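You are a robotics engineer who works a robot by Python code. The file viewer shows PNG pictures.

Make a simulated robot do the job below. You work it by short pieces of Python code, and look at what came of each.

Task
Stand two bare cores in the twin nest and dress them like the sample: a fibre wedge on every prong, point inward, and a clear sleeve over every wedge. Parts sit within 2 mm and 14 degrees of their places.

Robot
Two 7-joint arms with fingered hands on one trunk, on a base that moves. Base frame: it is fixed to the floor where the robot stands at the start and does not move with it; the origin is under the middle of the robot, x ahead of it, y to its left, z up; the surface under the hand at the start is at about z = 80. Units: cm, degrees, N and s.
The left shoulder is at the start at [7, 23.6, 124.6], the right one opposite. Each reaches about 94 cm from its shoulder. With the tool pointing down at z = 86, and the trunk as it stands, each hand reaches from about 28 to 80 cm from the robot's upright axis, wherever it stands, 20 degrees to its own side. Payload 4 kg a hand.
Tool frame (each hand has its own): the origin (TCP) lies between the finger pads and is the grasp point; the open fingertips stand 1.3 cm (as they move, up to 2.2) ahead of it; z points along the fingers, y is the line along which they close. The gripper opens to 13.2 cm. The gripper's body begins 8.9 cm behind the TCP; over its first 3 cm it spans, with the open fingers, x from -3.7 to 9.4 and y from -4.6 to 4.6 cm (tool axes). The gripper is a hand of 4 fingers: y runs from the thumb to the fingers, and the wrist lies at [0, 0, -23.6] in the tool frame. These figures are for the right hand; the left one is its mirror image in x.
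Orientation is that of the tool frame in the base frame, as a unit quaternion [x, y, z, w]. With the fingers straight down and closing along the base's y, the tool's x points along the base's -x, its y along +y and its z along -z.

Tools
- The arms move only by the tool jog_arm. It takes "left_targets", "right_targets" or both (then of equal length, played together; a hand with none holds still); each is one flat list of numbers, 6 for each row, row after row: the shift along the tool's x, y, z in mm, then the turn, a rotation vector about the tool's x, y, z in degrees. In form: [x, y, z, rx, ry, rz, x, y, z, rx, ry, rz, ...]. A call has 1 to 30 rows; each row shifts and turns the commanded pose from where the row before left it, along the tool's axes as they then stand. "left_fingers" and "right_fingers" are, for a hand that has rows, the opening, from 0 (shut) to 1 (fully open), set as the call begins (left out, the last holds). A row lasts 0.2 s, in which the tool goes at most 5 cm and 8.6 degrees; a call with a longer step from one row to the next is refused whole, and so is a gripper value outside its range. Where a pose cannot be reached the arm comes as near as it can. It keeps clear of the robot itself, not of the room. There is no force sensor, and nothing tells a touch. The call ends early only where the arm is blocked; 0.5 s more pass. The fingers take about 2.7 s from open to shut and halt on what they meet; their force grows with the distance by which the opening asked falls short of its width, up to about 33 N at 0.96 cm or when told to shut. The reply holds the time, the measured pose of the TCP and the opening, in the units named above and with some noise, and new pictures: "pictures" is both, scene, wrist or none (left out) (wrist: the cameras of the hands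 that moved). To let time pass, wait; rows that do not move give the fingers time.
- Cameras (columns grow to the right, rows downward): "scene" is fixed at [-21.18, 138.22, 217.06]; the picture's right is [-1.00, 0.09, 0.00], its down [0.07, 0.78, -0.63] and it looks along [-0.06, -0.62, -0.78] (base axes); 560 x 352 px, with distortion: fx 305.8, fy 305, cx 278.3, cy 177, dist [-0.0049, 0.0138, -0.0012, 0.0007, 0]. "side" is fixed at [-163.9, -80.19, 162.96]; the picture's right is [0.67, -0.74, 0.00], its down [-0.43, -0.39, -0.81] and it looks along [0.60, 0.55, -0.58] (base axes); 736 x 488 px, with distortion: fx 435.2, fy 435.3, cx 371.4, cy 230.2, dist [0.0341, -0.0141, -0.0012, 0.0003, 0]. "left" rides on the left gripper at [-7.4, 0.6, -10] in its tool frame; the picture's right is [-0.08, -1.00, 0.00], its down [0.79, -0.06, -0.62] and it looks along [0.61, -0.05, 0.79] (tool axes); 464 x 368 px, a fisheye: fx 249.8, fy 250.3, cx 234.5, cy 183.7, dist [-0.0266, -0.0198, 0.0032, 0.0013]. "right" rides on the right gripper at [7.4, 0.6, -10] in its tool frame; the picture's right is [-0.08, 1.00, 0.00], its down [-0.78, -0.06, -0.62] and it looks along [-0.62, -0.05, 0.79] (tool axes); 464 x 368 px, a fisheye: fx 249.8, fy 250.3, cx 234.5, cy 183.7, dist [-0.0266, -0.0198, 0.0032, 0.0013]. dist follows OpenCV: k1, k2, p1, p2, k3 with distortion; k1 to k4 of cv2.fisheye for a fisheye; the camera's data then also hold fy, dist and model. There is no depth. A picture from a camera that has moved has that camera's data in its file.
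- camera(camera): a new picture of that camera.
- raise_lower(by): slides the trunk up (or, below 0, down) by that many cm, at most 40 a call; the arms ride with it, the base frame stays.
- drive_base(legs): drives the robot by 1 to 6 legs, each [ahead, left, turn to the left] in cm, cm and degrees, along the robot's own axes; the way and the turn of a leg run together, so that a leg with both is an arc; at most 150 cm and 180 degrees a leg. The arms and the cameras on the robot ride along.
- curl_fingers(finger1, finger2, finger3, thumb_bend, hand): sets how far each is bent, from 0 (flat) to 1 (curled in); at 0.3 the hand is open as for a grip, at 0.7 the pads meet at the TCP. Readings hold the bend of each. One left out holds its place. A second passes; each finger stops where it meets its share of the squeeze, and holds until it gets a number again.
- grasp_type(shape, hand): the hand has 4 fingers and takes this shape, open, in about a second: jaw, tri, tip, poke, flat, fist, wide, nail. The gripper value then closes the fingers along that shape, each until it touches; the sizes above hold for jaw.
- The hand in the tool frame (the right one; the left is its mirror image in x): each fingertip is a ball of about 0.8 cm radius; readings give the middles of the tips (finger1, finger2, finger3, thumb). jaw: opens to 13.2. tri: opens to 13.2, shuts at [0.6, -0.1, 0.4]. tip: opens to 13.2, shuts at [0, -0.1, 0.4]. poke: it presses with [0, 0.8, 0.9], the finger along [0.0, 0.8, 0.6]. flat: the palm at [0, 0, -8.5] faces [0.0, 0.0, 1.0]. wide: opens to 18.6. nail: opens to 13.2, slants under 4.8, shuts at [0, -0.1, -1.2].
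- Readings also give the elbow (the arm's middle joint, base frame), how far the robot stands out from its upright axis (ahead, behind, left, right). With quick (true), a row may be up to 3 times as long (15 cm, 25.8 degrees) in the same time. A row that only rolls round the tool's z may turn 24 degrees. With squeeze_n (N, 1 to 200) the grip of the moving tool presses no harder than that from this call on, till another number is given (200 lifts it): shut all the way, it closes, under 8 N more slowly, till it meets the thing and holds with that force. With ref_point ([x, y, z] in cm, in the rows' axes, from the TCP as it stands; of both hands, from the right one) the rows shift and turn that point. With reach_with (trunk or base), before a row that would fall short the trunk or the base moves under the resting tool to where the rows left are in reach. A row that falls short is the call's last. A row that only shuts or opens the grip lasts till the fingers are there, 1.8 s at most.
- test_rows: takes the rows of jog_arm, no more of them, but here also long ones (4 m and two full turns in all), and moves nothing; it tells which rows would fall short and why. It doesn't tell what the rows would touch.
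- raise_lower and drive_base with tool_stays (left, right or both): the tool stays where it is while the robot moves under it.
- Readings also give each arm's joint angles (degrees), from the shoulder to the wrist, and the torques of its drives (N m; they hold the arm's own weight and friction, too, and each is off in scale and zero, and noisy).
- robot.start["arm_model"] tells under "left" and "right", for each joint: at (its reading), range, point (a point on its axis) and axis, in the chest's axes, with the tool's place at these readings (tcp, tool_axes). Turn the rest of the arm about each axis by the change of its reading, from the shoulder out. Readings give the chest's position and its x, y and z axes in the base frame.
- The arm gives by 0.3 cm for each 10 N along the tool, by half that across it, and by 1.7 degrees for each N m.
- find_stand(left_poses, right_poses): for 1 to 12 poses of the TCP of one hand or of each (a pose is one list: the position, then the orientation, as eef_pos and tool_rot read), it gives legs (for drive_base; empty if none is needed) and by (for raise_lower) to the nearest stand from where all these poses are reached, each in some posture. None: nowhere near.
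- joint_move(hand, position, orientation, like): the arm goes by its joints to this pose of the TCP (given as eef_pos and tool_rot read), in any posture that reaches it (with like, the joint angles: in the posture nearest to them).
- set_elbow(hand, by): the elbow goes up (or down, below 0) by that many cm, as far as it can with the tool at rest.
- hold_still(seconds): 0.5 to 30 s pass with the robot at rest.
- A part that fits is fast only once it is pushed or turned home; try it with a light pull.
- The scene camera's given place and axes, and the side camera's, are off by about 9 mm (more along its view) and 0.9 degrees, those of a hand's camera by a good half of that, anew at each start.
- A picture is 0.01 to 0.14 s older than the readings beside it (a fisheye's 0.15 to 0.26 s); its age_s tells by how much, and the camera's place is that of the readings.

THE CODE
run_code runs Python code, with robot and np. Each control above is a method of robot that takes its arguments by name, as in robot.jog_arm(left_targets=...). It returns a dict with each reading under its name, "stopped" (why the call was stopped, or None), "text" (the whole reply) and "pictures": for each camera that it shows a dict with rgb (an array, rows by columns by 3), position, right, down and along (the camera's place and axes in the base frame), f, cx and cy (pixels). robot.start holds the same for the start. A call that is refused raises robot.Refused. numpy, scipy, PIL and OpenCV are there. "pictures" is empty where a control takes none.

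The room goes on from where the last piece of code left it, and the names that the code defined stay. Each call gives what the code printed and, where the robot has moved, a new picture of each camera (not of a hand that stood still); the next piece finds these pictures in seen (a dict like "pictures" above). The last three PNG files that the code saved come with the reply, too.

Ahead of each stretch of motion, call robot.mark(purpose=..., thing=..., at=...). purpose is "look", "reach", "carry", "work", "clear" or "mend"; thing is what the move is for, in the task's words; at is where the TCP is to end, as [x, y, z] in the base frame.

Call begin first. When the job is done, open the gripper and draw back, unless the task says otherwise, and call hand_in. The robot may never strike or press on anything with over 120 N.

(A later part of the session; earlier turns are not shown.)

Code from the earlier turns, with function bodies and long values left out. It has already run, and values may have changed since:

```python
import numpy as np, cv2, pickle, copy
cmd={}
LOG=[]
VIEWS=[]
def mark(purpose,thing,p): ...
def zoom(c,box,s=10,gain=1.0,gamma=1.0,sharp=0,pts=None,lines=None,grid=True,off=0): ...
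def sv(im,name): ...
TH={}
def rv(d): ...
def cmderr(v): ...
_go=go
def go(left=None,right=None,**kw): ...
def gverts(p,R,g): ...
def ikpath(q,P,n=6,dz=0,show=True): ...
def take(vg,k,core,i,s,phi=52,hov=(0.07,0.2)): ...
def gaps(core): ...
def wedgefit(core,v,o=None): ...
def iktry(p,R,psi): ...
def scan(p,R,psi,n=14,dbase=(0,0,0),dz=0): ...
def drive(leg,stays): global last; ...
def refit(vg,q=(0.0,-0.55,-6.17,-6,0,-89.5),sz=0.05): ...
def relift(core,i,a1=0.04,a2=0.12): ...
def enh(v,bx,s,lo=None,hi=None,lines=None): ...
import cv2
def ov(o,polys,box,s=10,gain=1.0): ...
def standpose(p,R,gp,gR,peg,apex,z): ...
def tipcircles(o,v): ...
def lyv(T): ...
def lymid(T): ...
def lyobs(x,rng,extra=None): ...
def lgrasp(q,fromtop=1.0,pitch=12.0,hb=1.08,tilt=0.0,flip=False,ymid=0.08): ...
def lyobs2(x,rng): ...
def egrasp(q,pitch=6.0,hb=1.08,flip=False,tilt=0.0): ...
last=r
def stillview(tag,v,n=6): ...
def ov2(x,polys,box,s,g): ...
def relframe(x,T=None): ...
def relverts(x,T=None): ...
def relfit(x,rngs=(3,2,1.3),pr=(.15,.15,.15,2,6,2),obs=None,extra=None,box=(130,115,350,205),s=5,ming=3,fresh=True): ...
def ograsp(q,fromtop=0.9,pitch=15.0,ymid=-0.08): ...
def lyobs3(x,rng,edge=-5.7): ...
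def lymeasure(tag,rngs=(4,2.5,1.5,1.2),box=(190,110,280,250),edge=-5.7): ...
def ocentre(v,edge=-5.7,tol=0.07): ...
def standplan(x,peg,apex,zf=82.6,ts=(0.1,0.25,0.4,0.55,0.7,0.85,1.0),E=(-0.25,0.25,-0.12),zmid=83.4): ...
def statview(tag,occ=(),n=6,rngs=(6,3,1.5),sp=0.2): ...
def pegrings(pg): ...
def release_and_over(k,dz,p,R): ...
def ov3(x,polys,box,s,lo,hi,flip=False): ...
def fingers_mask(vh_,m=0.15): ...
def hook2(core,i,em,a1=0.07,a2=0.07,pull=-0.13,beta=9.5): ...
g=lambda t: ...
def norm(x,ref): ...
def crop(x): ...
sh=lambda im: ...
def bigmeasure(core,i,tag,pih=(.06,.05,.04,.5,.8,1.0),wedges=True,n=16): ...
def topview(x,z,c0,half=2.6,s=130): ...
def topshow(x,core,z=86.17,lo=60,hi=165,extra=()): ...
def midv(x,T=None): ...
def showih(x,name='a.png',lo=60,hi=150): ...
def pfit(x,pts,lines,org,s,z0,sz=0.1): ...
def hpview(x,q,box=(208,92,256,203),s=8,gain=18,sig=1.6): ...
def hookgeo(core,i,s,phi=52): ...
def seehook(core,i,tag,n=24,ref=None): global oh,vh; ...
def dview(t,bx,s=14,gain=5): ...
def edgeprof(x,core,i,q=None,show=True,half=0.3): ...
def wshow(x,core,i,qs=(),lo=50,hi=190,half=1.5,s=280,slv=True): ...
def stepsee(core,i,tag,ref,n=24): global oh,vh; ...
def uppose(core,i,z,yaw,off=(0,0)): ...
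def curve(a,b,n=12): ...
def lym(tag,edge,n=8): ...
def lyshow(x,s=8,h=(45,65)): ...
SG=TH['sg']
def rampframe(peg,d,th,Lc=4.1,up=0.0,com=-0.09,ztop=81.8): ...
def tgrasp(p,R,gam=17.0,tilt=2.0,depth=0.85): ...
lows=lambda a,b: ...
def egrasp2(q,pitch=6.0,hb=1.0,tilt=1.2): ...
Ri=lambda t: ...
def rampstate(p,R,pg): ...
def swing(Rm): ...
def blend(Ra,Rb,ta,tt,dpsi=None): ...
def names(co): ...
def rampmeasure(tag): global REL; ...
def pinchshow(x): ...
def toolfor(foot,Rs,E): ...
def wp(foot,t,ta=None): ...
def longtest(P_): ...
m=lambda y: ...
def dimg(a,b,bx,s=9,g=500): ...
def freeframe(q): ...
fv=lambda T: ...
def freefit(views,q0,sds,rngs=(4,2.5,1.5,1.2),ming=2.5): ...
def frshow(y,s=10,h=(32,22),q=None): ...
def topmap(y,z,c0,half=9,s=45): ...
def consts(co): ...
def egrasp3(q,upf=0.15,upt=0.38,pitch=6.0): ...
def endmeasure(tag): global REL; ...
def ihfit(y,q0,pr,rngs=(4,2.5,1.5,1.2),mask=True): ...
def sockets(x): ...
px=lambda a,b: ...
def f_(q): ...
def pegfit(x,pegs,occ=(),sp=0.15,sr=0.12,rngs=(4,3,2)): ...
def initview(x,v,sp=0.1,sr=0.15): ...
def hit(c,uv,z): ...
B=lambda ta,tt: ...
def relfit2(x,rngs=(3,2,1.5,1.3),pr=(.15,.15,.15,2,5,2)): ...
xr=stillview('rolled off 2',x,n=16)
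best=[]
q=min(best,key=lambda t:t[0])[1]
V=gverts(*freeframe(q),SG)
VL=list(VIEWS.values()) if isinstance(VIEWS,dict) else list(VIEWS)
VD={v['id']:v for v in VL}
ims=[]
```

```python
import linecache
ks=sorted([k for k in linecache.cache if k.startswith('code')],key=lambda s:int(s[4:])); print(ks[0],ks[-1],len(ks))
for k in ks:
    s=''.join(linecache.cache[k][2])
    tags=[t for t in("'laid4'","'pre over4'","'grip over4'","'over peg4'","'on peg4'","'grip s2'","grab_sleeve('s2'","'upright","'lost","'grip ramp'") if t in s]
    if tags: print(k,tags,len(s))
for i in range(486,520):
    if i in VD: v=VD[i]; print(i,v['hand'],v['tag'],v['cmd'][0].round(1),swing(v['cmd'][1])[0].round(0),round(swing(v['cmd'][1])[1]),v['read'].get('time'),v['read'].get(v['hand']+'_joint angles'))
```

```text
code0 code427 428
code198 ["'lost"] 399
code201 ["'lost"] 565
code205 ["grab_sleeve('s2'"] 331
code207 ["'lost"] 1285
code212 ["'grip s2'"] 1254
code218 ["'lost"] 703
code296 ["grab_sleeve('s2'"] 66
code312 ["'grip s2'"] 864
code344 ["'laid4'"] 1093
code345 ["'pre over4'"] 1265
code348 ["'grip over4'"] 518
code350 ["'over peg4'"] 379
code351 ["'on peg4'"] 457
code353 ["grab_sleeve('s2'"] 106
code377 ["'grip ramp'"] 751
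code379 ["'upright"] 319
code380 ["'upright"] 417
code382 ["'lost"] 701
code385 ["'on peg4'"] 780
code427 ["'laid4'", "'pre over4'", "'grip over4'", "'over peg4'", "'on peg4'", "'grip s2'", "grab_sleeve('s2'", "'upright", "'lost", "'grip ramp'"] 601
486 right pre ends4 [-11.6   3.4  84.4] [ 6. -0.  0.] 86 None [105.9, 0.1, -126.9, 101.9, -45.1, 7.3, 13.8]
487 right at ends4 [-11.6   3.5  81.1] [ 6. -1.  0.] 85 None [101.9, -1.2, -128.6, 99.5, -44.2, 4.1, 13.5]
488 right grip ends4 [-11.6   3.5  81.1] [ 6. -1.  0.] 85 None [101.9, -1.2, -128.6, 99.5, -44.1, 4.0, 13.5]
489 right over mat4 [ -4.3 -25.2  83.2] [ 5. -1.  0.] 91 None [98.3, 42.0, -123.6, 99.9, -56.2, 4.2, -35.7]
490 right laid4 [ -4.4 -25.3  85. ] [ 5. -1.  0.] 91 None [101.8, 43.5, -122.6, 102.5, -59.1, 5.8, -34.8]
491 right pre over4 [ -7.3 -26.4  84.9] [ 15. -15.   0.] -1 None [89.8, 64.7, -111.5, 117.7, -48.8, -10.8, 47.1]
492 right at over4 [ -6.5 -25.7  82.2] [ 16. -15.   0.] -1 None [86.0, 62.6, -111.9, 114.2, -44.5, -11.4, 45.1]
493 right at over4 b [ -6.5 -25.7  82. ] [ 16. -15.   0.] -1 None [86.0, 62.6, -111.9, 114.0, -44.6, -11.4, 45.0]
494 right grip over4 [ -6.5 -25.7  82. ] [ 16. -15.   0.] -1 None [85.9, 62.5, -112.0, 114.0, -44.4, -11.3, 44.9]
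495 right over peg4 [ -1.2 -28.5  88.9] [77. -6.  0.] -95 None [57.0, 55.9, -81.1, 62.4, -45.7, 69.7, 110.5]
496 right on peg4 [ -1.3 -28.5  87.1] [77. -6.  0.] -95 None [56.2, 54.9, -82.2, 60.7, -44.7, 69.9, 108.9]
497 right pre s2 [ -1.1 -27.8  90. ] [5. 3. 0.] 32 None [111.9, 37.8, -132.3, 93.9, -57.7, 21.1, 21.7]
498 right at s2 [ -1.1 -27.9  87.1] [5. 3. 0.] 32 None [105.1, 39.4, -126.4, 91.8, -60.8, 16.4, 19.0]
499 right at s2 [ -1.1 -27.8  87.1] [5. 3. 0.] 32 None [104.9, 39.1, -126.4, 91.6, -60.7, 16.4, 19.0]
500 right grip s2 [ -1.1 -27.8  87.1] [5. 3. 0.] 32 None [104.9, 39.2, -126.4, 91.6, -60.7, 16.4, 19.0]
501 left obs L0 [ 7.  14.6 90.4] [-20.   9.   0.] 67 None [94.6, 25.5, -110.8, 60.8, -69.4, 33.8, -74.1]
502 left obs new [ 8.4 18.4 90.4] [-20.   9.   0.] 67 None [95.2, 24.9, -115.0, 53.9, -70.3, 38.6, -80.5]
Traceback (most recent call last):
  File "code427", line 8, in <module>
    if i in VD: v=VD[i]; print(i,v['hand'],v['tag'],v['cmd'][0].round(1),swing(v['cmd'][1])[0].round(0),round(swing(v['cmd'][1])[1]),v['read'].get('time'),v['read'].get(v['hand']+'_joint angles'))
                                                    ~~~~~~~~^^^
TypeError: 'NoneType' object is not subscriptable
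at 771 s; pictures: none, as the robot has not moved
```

```python
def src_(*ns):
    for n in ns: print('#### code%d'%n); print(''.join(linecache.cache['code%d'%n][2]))
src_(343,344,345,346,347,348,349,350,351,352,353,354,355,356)
```

```text
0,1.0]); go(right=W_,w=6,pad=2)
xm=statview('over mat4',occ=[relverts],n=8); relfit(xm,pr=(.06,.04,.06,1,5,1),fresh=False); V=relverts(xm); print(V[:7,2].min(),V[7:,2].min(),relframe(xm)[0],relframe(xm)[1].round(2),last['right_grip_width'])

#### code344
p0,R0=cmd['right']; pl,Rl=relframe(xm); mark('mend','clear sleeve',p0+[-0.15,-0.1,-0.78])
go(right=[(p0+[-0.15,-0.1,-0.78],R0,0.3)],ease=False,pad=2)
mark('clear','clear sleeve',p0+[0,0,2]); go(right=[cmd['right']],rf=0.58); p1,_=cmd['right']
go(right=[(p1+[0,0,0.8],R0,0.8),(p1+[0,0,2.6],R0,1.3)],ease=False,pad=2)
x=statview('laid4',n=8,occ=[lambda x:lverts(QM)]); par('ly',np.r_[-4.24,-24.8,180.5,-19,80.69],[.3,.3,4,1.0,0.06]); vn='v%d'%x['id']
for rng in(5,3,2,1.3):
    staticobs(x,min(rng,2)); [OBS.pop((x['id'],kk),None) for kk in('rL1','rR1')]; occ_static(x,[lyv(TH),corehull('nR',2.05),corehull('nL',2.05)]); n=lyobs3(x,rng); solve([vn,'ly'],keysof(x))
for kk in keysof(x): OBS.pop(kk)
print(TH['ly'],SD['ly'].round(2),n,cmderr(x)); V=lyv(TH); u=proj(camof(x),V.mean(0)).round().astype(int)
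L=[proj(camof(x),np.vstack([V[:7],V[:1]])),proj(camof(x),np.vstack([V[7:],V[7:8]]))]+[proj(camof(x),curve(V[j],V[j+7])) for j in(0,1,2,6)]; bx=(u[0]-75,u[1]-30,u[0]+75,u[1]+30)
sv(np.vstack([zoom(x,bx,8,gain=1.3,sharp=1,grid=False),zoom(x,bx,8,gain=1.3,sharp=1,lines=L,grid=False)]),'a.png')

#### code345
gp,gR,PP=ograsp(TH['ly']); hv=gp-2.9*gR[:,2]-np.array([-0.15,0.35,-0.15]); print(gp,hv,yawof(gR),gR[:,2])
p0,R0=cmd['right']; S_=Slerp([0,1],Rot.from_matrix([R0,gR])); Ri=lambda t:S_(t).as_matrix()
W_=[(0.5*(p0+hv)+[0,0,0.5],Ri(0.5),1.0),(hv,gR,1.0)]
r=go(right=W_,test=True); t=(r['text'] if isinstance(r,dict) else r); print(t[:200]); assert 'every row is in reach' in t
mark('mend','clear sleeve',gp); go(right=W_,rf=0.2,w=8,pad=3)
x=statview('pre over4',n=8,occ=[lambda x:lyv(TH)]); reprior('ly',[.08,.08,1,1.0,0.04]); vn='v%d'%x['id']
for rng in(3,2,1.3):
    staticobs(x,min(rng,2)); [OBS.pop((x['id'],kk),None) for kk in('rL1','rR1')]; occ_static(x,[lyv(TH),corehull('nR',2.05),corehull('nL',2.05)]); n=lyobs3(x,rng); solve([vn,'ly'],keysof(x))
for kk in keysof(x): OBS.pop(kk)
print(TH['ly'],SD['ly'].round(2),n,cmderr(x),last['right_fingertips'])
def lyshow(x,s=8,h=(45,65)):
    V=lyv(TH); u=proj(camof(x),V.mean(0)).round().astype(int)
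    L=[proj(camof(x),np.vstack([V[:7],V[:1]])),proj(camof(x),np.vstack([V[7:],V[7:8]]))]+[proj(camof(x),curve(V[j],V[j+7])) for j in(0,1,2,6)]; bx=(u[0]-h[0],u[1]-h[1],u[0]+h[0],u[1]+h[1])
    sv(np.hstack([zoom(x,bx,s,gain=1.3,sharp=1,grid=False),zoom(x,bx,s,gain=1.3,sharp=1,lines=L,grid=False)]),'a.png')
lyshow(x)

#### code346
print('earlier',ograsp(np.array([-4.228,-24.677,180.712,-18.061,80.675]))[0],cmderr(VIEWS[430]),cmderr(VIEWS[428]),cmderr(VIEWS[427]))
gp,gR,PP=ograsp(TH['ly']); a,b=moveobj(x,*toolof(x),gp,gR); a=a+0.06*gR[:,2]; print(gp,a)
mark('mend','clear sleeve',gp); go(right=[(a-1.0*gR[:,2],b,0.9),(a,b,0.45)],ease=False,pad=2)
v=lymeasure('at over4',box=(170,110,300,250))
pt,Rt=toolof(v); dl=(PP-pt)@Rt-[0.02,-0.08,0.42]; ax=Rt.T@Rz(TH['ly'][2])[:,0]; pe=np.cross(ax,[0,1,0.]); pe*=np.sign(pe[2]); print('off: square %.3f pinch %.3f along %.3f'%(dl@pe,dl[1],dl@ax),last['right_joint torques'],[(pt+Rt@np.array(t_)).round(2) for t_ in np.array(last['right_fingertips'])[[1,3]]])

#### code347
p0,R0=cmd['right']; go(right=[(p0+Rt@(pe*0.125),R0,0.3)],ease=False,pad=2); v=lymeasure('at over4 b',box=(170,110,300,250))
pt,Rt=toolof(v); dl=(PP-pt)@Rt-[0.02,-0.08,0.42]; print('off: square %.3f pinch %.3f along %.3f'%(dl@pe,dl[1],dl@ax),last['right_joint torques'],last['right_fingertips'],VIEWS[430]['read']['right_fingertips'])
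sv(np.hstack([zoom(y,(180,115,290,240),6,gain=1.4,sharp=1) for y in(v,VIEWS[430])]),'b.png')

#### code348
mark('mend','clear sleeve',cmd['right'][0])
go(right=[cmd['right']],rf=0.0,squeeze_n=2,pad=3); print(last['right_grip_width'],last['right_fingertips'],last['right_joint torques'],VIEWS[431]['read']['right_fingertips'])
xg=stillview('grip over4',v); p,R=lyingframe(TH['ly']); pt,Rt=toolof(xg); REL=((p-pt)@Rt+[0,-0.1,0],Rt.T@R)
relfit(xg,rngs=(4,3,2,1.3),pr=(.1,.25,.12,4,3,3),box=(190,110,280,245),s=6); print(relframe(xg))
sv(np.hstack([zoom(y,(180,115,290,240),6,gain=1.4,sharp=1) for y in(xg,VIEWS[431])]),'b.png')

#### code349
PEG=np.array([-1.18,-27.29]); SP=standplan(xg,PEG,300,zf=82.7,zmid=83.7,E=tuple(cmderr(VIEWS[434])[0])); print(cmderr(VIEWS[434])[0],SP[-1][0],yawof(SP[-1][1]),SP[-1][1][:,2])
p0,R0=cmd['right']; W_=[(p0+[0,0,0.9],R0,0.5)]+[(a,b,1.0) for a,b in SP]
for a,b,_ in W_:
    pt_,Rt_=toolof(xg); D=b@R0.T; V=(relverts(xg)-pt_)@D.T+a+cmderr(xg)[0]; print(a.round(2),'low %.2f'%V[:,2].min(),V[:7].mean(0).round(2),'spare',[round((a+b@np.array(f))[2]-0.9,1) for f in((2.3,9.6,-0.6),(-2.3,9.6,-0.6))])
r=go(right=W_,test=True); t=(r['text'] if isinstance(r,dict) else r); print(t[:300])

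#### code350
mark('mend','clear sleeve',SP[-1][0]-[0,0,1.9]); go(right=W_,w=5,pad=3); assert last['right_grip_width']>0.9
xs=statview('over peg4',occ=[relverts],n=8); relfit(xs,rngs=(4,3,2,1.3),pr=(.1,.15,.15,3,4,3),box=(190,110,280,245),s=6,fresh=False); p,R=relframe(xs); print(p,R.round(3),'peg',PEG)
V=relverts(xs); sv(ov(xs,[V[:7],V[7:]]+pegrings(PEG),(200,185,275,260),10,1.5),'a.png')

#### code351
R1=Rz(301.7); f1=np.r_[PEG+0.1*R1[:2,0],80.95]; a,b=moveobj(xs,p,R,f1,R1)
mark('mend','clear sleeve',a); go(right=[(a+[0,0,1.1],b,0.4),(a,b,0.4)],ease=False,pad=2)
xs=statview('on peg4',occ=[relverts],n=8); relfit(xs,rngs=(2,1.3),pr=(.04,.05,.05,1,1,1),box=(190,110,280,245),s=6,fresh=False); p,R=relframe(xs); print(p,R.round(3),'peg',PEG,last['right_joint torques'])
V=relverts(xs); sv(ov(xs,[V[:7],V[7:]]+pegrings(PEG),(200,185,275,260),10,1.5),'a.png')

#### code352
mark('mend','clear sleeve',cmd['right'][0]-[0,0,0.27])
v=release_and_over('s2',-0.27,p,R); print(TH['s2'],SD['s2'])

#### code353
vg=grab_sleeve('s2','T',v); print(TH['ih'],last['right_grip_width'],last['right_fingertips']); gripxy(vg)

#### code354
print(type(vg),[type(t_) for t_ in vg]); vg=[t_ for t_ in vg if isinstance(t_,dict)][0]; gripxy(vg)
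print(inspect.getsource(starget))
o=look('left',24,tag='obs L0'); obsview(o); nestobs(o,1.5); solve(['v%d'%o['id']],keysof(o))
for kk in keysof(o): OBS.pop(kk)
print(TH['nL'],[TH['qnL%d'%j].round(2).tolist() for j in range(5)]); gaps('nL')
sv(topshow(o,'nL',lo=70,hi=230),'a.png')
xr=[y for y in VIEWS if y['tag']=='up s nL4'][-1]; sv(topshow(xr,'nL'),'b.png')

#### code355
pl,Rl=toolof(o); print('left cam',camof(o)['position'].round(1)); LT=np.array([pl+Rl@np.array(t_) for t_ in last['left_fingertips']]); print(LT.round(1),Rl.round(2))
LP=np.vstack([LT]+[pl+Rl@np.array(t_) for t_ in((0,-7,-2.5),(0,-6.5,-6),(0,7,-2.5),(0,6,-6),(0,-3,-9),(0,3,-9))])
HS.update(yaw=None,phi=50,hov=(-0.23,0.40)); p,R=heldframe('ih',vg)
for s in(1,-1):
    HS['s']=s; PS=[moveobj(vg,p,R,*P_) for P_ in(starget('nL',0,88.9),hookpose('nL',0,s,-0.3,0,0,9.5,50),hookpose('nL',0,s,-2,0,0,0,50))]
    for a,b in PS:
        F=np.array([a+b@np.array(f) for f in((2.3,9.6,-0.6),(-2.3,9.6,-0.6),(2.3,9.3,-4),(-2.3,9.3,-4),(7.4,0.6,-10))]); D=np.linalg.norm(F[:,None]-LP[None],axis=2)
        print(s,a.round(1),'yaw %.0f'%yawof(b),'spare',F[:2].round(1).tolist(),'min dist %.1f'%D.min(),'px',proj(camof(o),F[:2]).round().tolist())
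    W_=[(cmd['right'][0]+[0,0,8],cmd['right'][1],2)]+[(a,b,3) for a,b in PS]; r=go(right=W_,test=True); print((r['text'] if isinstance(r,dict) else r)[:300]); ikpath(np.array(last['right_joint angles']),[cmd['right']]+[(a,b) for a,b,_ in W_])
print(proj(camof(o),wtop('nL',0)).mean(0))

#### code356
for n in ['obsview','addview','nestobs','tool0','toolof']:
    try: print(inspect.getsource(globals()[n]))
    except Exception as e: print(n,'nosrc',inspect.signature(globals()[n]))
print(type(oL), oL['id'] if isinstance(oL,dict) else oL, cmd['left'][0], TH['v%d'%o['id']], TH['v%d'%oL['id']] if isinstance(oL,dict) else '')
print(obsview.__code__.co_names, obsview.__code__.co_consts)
at 771 s; pictures: none, as the robot has not moved
```

```python
print(LOG[-1].keys())
for a,b in zip(LOG[:-1],LOG[1:]):
    if a['clock']>190 and 0.9<a['right_grip_width']<2.0 and (np.linalg.norm(np.array(a['right_eef_pos'])-b['right_eef_pos'])>3 or b['right_grip_width']<0.8):
        print('%.1f dt %.1f'%(a['clock'],b['clock']-a['clock']),'w',a['right_grip_width'],b['right_grip_width'],'d %.1f'%np.linalg.norm(np.array(a['right_eef_pos'])-b['right_eef_pos']),'dl %.1f'%np.linalg.norm(np.array(a['left_eef_pos'])-b['left_eef_pos']),np.round(a['right_joint angles']).astype(int).tolist(),np.round(b['right_joint angles']).astype(int).tolist(),a['chest position'][2],b['chest position'][2],'LOST' if b['right_grip_width']<0.8 else '')
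```

```text
dict_keys(['stopped', 'text', 'clock', 'left_eef_pos', 'left_tool_rot', 'left_grip_width', 'left_shape', 'left_bend', 'left_fingertips', 'left_joint angles', 'left_joint torques', 'left_elbow', 'right_eef_pos', 'right_tool_rot', 'right_grip_width', 'right_shape', 'right_bend', 'right_fingertips', 'right_joint angles', 'right_joint torques', 'right_elbow', "right joints allow a turn about the tool's z of", 'trunk travel left (down, up)', 'robot x, y, heading', 'stands out', 'chest position', 'chest axes'])
246.4 dt 1.4 w 1.67 1.66 d 3.1 dl 0.0 [109, 52, -128, 103, -67, 0, -155] [112, 53, -127, 105, -71, 2, -154] 124.47 124.47 
247.8 dt 4.2 w 1.66 1.66 d 43.7 dl 0.2 [112, 53, -127, 105, -71, 2, -154] [113, -6, -114, 94, -68, 20, -99] 124.47 124.48 
270.7 dt 4.7 w 1.56 0.89 d 43.5 dl 0.2 [113, 56, -133, 111, -69, 3, -91] [110, -3, -113, 88, -69, 25, -29] 124.4 124.48 
284.0 dt 4.7 w 1.35 1.36 d 28.3 dl 0.1 [106, 40, -123, 113, -66, 8, -14] [108, 2, -109, 94, -70, 24, 6] 124.6 124.39 
325.2 dt 4.5 w 1.14 0.0 d 24.1 dl 0.1 [108, 23, -128, 99, -62, 15, -51] [109, -5, -116, 77, -70, 37, -45] 124.43 124.7 LOST
338.9 dt 7.0 w 1.68 1.69 d 30.9 dl 0.1 [111, 42, -130, 116, -66, 3, -87] [108, 6, -111, 96, -66, 22, -72] 124.63 124.8 
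374.5 dt 6.0 w 1.66 1.66 d 21.0 dl 0.1 [105, 31, -124, 100, -67, 10, -71] [107, 23, -106, 118, -68, 6, 27] 124.57 124.5 
399.0 dt 5.2 w 1.52 1.51 d 23.2 dl 0.1 [106, 38, -126, 104, -67, 3, -115] [108, 22, -109, 108, -70, 17, -50] 124.99 124.55 
425.2 dt 5.2 w 1.38 1.39 d 23.4 dl 0.1 [110, 28, -129, 120, -60, -4, -148] [112, -6, -117, 86, -69, 28, -147] 124.83 124.67 
455.9 dt 5.7 w 1.4 1.41 d 28.2 dl 0.0 [110, 21, -129, 107, -57, 3, -162] [108, -19, -114, 68, -73, 32, -125] 124.68 124.89 
498.7 dt 6.4 w 1.23 1.23 d 30.7 dl 0.2 [97, 50, -113, 92, -68, 7, 51] [108, -1, -117, 75, -74, 20, 152] 124.95 124.99 
524.6 dt 1.3 w 1.58 0.53 d 0.6 dl 0.0 [91, 8, -127, 51, -67, 12, 122] [92, 8, -126, 52, -68, 12, 122] 125.09 125.09 LOST
560.6 dt 7.1 w 1.74 1.74 d 8.1 dl 0.0 [94, 61, -122, 115, -40, -10, 49] [54, 60, -83, 68, -28, 68, 123] 125.09 125.46 
582.0 dt 5.4 w 1.6 1.6 d 26.9 dl 0.2 [104, 39, -126, 91, -61, 16, 22] [107, -1, -119, 69, -72, 31, 76] 125.28 125.12 
612.1 dt 2.4 w 1.61 1.61 d 3.2 dl 0.0 [106, 2, -118, 81, -69, 17, 87] [109, 3, -116, 82, -71, 20, 86] 124.78 124.78 
655.3 dt 6.9 w 1.43 1.41 d 8.8 dl 0.0 [86, 62, -112, 114, -44, -11, 45] [57, 56, -81, 62, -46, 70, 110] 125.02 125.02 
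676.1 dt 6.3 w 1.47 0.0 d 35.1 dl 4.1 [105, 39, -126, 92, -61, 16, 19] [108, -14, -118, 63, -73, 24, 132] 124.98 124.75 LOST
712.9 dt 5.5 w 1.57 1.54 d 10.3 dl 0.3 [52, 74, -106, 110, 24, -4, 116] [97, 34, -107, 89, -75, 3, 123] 125.0 125.56 
718.4 dt 7.4 w 1.54 0.01 d 27.6 dl 0.2 [97, 34, -107, 89, -75, 3, 123] [107, -15, -123, 55, -73, 34, 127] 125.56 124.69 LOST
at 771 s; pictures: none, as the robot has not moved
```

```python
from collections import Counter
print(Counter(e['right_shape'] for e in LOG),Counter(e['left_shape'] for e in LOG))
for e in LOG:
    if 515<e['clock']<530: print(e['clock'],e['right_shape'],e['right_grip_width'],e['right_fingertips'],e['right_bend'])
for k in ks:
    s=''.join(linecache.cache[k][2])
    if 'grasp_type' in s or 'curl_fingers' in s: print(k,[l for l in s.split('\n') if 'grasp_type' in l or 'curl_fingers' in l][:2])
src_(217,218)
import dis; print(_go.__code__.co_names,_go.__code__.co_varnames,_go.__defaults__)
```

```text
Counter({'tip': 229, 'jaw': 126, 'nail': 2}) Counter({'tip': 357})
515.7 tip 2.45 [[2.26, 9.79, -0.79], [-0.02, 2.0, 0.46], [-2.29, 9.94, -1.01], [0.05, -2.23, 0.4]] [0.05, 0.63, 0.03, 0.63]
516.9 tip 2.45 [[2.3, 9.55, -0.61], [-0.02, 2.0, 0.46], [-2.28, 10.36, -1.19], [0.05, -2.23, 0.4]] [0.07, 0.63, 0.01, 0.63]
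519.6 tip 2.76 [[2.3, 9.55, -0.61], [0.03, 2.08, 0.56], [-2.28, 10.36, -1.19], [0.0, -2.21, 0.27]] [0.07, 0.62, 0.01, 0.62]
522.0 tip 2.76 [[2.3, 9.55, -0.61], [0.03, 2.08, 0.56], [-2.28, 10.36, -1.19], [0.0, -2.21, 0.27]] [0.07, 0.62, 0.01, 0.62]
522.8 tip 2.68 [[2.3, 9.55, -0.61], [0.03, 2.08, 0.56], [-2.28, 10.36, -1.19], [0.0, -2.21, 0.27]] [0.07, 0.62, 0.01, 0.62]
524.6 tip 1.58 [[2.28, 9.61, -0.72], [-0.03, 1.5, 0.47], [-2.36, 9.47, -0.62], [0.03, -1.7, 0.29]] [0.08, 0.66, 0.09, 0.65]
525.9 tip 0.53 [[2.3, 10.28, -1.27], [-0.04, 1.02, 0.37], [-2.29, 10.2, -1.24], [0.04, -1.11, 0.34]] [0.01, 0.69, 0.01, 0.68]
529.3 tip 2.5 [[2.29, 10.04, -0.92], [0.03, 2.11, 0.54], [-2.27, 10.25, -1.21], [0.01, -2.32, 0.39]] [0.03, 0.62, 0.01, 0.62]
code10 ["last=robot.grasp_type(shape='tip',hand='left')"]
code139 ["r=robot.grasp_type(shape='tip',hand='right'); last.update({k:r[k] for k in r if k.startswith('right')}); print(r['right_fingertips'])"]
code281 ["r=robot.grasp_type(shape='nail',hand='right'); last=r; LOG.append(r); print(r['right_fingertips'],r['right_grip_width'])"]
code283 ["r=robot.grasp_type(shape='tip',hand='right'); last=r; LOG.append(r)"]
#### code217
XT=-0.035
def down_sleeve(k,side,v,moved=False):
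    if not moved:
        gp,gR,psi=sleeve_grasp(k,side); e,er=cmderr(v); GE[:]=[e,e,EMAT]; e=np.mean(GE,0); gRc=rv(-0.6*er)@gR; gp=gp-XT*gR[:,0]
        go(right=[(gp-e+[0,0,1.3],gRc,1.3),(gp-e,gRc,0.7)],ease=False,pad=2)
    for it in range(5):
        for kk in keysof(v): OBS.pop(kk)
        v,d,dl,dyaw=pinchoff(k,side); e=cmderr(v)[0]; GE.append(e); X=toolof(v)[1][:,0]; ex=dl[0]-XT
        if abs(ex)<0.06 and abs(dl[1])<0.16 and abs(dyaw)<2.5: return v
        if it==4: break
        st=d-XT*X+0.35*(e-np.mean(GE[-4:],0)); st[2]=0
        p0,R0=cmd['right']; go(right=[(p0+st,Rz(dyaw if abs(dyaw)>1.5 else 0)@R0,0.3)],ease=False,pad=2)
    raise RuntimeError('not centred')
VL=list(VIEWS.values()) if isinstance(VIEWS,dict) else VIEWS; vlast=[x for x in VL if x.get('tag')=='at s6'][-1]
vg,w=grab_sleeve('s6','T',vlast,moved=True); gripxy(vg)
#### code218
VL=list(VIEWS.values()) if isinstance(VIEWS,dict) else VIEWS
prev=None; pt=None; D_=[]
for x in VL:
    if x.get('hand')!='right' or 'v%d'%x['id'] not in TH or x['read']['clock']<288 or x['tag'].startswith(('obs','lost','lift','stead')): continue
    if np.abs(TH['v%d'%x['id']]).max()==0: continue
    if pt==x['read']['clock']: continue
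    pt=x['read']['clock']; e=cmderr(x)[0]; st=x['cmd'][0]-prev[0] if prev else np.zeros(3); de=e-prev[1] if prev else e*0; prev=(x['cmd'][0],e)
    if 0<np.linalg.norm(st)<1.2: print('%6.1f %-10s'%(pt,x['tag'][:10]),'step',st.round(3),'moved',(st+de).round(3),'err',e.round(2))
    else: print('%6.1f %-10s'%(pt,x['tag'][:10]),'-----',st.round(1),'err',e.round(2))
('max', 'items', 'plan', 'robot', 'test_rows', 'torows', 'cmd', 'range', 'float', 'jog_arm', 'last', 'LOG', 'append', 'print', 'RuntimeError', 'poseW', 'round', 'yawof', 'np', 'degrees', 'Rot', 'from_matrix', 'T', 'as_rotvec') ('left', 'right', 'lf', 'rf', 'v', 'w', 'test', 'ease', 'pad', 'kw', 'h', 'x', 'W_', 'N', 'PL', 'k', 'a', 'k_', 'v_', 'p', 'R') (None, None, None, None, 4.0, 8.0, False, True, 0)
at 771 s; pictures: none, as the robot has not moved
```

```python
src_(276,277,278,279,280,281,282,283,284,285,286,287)
for e in LOG:
    if e['right_shape']=='nail': print(e['clock'],e['right_grip_width'],e['right_fingertips'],e['right_bend'])
for v in VL:
    if v['hand']=='right' and v.get('read') and v['read']['right_shape']=='nail': print(v['id'],v['tag']); vn_=v
sv(zoom(vn_,(60,60,460,360),4,gain=1.8,sharp=1,grid=False),'g.png')
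```

```text
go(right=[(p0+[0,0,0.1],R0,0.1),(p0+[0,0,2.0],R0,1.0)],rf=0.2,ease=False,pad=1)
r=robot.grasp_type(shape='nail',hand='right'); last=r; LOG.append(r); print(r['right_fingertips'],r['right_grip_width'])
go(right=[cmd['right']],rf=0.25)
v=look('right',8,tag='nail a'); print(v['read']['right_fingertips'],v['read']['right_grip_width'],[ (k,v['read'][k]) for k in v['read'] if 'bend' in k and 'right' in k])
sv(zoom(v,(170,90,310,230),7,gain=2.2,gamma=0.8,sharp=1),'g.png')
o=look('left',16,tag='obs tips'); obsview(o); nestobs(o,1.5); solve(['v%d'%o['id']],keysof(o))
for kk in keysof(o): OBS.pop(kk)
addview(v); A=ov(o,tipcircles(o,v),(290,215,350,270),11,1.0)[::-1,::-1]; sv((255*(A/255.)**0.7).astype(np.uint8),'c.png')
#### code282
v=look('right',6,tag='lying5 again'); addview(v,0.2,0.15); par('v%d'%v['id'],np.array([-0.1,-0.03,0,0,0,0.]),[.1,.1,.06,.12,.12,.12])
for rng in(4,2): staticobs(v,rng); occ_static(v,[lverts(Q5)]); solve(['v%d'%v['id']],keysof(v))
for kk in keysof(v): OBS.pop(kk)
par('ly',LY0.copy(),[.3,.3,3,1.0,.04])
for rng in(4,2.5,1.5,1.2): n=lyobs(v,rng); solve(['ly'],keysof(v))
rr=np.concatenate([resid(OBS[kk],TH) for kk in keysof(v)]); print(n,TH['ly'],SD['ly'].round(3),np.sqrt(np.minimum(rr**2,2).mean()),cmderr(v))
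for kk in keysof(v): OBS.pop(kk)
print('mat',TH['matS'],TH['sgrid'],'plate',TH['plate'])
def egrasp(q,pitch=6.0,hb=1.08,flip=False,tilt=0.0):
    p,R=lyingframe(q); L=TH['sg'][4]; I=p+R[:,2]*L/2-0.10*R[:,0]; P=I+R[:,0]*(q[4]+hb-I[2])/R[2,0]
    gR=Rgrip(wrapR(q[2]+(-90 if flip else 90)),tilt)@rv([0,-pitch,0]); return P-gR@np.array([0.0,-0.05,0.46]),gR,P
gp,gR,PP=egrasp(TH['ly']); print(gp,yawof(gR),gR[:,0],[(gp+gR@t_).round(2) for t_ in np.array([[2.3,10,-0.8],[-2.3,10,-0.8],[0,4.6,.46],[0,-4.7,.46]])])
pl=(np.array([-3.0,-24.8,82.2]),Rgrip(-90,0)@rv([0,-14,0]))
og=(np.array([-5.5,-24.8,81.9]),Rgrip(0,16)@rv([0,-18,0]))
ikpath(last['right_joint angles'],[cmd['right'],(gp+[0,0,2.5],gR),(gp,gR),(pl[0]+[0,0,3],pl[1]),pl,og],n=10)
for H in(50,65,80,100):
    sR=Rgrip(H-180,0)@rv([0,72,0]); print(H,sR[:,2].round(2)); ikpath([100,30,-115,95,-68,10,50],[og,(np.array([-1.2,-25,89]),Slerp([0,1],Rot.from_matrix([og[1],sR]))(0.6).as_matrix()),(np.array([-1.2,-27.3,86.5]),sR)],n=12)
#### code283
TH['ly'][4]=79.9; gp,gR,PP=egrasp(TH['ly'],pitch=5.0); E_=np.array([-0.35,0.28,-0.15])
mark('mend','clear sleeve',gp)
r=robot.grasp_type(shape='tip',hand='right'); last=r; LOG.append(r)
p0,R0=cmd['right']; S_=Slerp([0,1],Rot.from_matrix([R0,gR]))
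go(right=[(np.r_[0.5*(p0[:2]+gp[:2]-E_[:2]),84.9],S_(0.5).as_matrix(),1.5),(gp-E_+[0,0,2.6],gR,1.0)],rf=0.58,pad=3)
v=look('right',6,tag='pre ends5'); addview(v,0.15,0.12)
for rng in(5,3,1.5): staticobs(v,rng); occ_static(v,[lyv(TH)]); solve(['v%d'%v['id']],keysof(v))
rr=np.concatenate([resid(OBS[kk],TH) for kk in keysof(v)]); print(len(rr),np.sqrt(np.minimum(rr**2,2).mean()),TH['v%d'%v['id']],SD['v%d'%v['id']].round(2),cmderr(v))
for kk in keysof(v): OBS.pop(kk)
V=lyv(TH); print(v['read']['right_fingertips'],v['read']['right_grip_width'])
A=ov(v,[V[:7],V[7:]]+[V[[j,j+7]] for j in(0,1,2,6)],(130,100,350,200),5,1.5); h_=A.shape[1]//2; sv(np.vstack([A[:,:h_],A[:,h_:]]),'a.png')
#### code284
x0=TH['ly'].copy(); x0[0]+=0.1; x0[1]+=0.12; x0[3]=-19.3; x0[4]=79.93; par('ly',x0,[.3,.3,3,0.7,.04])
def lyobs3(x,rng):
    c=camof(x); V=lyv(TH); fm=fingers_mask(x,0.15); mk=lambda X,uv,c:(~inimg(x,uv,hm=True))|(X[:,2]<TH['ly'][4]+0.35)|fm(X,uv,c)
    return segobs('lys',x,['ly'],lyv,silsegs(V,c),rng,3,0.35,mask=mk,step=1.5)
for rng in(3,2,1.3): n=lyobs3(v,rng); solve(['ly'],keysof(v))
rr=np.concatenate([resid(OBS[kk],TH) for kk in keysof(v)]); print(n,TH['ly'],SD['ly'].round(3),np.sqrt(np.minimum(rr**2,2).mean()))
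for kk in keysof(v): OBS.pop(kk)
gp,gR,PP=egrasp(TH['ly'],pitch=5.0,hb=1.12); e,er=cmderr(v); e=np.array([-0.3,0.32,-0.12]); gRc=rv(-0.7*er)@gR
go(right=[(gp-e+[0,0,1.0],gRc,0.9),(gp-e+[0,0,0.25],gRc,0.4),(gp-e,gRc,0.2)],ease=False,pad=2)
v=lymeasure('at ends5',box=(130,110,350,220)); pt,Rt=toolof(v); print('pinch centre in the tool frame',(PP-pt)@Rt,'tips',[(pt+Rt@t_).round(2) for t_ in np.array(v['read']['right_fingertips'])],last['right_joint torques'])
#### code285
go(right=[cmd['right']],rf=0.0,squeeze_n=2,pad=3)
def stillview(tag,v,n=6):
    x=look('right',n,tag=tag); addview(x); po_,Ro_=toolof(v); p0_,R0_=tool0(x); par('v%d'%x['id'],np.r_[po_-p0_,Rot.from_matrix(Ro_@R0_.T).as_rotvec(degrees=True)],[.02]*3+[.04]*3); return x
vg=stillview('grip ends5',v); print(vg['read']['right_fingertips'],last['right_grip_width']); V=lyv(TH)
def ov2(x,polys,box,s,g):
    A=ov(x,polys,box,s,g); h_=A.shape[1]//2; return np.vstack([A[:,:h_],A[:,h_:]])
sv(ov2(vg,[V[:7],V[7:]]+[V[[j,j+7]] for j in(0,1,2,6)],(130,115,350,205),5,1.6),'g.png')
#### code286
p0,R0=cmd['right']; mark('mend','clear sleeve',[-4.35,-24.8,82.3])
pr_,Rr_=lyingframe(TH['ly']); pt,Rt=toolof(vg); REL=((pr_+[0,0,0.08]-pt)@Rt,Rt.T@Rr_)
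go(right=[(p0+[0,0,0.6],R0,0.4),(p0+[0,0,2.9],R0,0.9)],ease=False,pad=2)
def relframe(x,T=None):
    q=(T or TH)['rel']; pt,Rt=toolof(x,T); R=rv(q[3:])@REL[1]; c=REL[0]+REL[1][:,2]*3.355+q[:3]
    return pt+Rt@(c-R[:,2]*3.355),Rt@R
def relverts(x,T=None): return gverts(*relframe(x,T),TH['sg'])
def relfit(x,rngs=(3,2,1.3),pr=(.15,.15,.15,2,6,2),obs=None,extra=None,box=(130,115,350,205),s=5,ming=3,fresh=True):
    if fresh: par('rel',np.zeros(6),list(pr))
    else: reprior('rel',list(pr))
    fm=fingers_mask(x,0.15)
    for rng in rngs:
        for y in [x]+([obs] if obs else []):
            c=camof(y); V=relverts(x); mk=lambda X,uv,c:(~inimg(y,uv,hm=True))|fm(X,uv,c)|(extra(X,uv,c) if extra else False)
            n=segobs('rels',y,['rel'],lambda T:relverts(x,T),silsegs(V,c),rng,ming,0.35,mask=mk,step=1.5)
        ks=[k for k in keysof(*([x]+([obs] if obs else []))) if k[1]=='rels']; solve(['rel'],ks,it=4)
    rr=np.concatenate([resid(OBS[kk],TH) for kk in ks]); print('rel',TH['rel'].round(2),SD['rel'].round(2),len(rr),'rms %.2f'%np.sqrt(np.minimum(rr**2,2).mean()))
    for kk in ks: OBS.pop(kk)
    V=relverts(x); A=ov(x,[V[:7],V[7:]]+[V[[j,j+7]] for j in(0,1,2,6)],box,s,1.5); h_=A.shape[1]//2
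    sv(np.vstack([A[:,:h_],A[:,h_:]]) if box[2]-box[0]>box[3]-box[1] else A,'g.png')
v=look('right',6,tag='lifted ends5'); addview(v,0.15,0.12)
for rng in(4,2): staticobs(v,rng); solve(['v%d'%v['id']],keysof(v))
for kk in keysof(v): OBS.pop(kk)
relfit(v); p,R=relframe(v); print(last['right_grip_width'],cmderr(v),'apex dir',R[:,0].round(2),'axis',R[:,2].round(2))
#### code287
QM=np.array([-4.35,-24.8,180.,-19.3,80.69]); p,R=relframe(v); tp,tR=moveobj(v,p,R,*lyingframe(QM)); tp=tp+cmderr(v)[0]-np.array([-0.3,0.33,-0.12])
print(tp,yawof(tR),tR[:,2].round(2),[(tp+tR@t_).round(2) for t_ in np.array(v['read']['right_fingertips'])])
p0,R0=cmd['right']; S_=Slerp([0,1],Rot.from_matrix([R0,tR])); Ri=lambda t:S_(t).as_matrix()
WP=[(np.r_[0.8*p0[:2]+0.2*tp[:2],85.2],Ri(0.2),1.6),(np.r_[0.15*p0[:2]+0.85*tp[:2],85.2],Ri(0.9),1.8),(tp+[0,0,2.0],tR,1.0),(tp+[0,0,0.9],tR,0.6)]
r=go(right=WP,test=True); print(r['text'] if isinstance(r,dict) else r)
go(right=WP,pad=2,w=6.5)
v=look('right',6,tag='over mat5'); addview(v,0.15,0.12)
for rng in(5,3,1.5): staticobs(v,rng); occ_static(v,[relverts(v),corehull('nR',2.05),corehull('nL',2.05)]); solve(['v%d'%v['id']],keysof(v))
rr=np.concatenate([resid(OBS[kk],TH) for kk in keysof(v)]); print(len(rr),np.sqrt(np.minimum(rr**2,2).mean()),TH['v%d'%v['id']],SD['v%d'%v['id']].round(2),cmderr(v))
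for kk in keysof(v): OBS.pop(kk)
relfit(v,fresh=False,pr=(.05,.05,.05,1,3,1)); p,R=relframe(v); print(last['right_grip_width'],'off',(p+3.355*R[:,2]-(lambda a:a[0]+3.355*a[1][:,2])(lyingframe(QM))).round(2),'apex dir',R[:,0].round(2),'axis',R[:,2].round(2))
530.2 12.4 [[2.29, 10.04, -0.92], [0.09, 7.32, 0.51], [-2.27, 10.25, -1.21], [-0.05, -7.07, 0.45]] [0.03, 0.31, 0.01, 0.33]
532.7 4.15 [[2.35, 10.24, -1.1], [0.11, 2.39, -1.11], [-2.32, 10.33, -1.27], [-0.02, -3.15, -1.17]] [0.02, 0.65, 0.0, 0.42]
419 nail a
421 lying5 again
at 771 s; pictures: g.png
```

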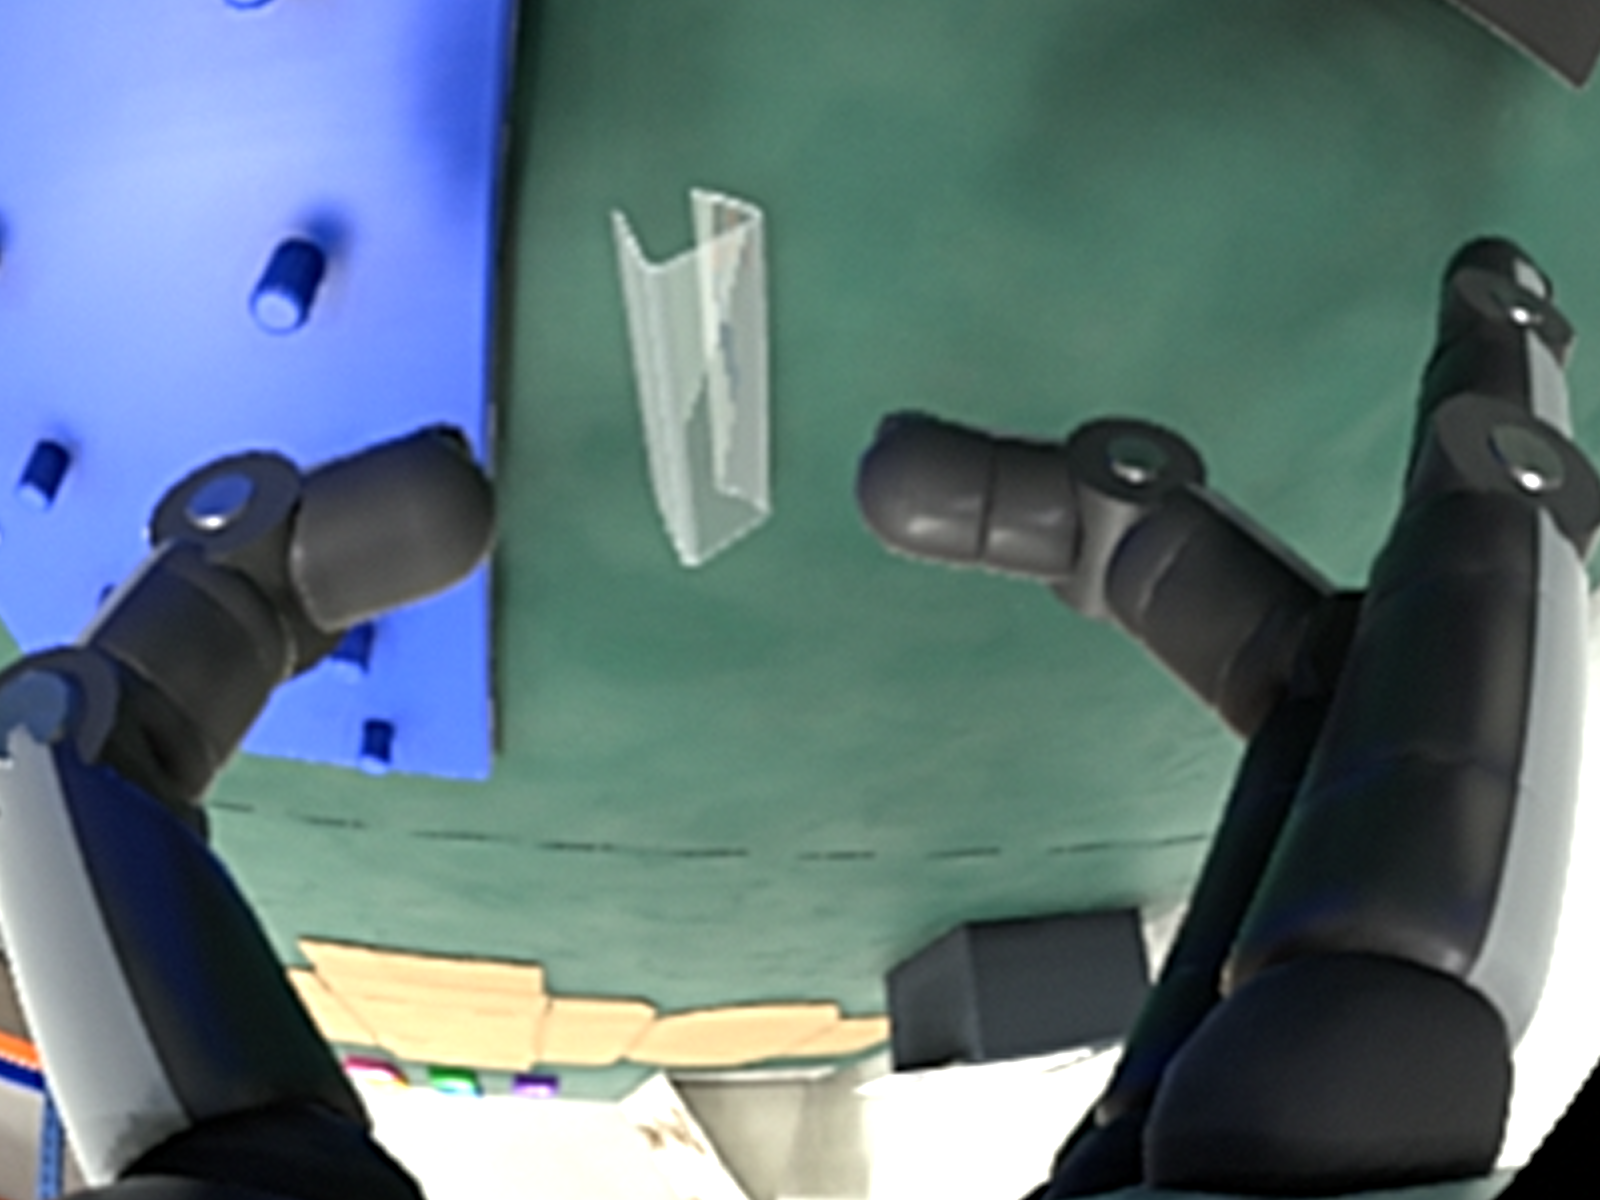

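```python
FRQ=np.array([-0.64,-13.66,81.02,0.0,-90.0,0.0])
gp,gR,PP=egrasp3(FRQ,upf=0.22,upt=0.25,pitch=-4.0); gp=gp+[0,0.08,0]; print(gp,swing(gR))
tipsC=np.array([[2.3,8.7,-0.1],[0,3.7,.5],[-2.3,8.7,-0.1],[0,-3.9,.4]]); print((gp+tipsC@gR.T).round(2),'body corner',(gp+gR@[9.4,0,-8.9]).round(1))
PB=np.array([1.85,-22.27])
def bridgeframe(up=0.0,dx=0.0,com=-0.10):
    fa=np.arctan2(SG[2]-SG[5],SG[0]+SG[1]); Z=np.array([1.,0,0]); sd=np.array([0,-1.,0]); N=np.array([0,0,1.]); X=np.cos(fa)*sd-np.sin(fa)*N; R=np.c_[X,np.cross(Z,X),Z]
    hb=-(gverts(np.zeros(3),R,SG)[:7]@N).min(); return np.r_[PB+[dx,0],81.8+up]-3.355*Z+hb*N-com*(X@sd)*sd,R
pb,Rb=bridgeframe(); p,R=freeframe(FRQ); D=Rb@R.T; bp,bR=pb+D@(gp-p),D@gR; print(bp,swing(bR),(bp+tipsC@bR.T).round(2))
def bgrasp(p,R,fromend=0.95,tilt=10.0,pitch=12.0,ha=0.16):
    V=gverts(p,R,SG)[:7]; iA=max((0,1),key=lambda j:V[j,2]); ax=-R[:,2]; sd=np.cross([0,0,1.],R[:,2]); sd/=np.linalg.norm(sd); up=np.cross(R[:,2],sd); t=np.radians(tilt)
    y=np.cos(t)*sd+np.sin(t)*up; Tm=V[iA]-0.8*sd+(ha-0.21)*up+fromend*R[:,2]; P=Tm+1.72*y
    gR=np.c_[ax,y,np.cross(ax,y)]@rv([0,-pitch,0]); return P-gR@np.array([0.02,-0.08,0.42]),gR,P
kp,kR,KP=bgrasp(pb,Rb); print(kp,swing(kR),(kp+np.array([[2.3,8.7,-0.1],[0,1.65,.5],[-2.3,8.7,-0.1],[0,-1.8,.35]])@kR.T).round(2))
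p0,R0=cmd['right']; E_=np.array([-0.2,0.25,-0.08]); hv=gp-E_+[0,0,2.2]
W_=[(p0+[0,0.1,0.9],blend(R0,gR,0.1,0.3),0.7),(np.r_[-0.3,-15.0,84.6],blend(R0,gR,0.7,0.9),1.0),(hv,gR,0.7)]
print(longtest(W_+[(gp,gR),(gp+[0,-1,2.5],gR),(bp+[0,0,1.5],bR),(bp,bR),(bp+[0,0,3],bR),(kp+[0,0,3],kR),(kp,kR)]))
qq=ikpath(np.array(last['right_joint angles']),[cmd['right']]+[(a,b) for a,b,*_ in W_]+[(gp,gR),(bp,bR),(kp,kR)])
```

```text
[ -0.496 -13.512  81.716] (array([ 4.   , -0.776,  0.   ]), np.float64(-89.97286403924663))
[[  8.2  -11.22  82.09]
 [  3.21 -13.48  81.27]
 [  8.2  -15.81  81.77]
 [ -4.39 -13.48  81.26]] body corner [-0.6 -4.8 91.2]
[  1.994 -22.631  83.107] (array([39.135, -0.839,  0.   ]), np.float64(-90.22134406410319)) [[ 10.69 -20.98  84.73]
 [  5.7  -22.34  82.76]
 [ 10.69 -24.55  81.83]
 [ -1.9  -22.35  82.75]]
[ -0.623 -22.303  82.684] (array([  9.853, -12.06 ,   0.   ]), np.float64(-1.0536888556670587)) [[ -2.89 -13.67  83.82]
 [ -0.52 -20.59  82.49]
 [  1.61 -13.84  84.76]
 [ -0.55 -24.02  82.03]]
every row is in reach
right fingertips at the last pose, as now bent (base frame): [[36.3, -41.0, 84.6], [37.2, -46.3, 83.0], [40.5, -42.2, 85.9], [34.4, -55.3, 81.5]]
     [  99.   19. -124.   79.  -65.   21.  132.] 0.0
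     [  98.   25. -117.   89.  -63.   10.  147.] 0.0
     [  97.   25. -116.   89.  -63.    7.  154.] 0.0
     [  93.   25. -115.   87.  -62.    5.  153.] 0.0
     [ 77.  49. -96.  76. -53.  30. 121.] 0.0
     [  84.   48. -102.  101.  -59.  -10.   51.] 0.0
at 771 s; pictures: scene, side
```

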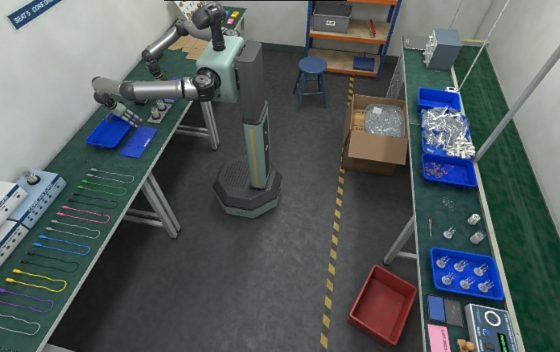

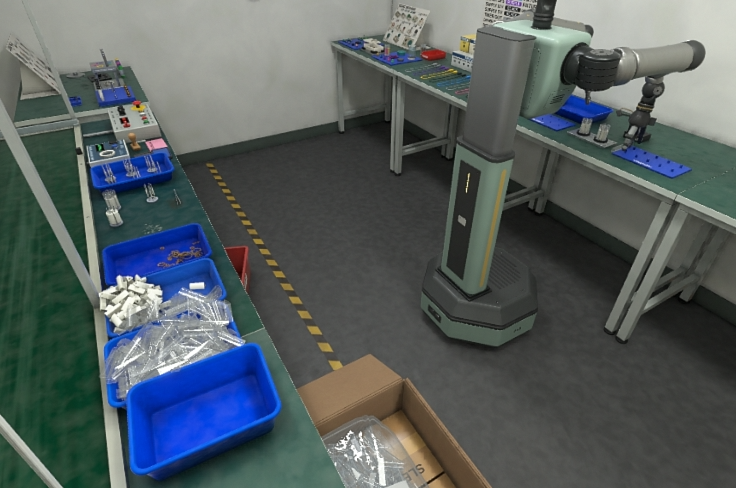

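```python
mark('mend','the last clear sleeve, at the mat edge: take it by its ends',gp)
go(right=W_,w=6,pad=3)
xm=endmeasure('over ends6')
```

```text
right t 773.4 at [ -0.51 -13.36  84.11] yaw -89.6 err [-0.21  0.4   0.11] [ 0.32 -0.14  0.44] grip 7.72 q [94.6, 26.2, -111.3, 90.5, -66.4, 5.0, 153.4]
over ends6 44 rms 0.20 [-0.061  0.153 -0.053 -0.053  0.06   0.078] [0.01 0.01 0.02 0.07 0.14 0.04] cmderr [-0.387  0.301  0.046] [0.168 0.007 0.53 ]
rel [-0.   -0.01  0.09  0.06  2.91  0.13] [0.01 0.   0.01 0.35 0.68 0.22] 173 rms 0.15
    thumb along -1.43 side -0.09 up 2.73 z 83.67
    finger along 8.03 side -0.12 up 2.72 z 83.65
    [31.04, 0.47, 8.39, -0.8, 0.26, 0.12, 0.03]
at 773 s; pictures: scene, right, side, g.png
```

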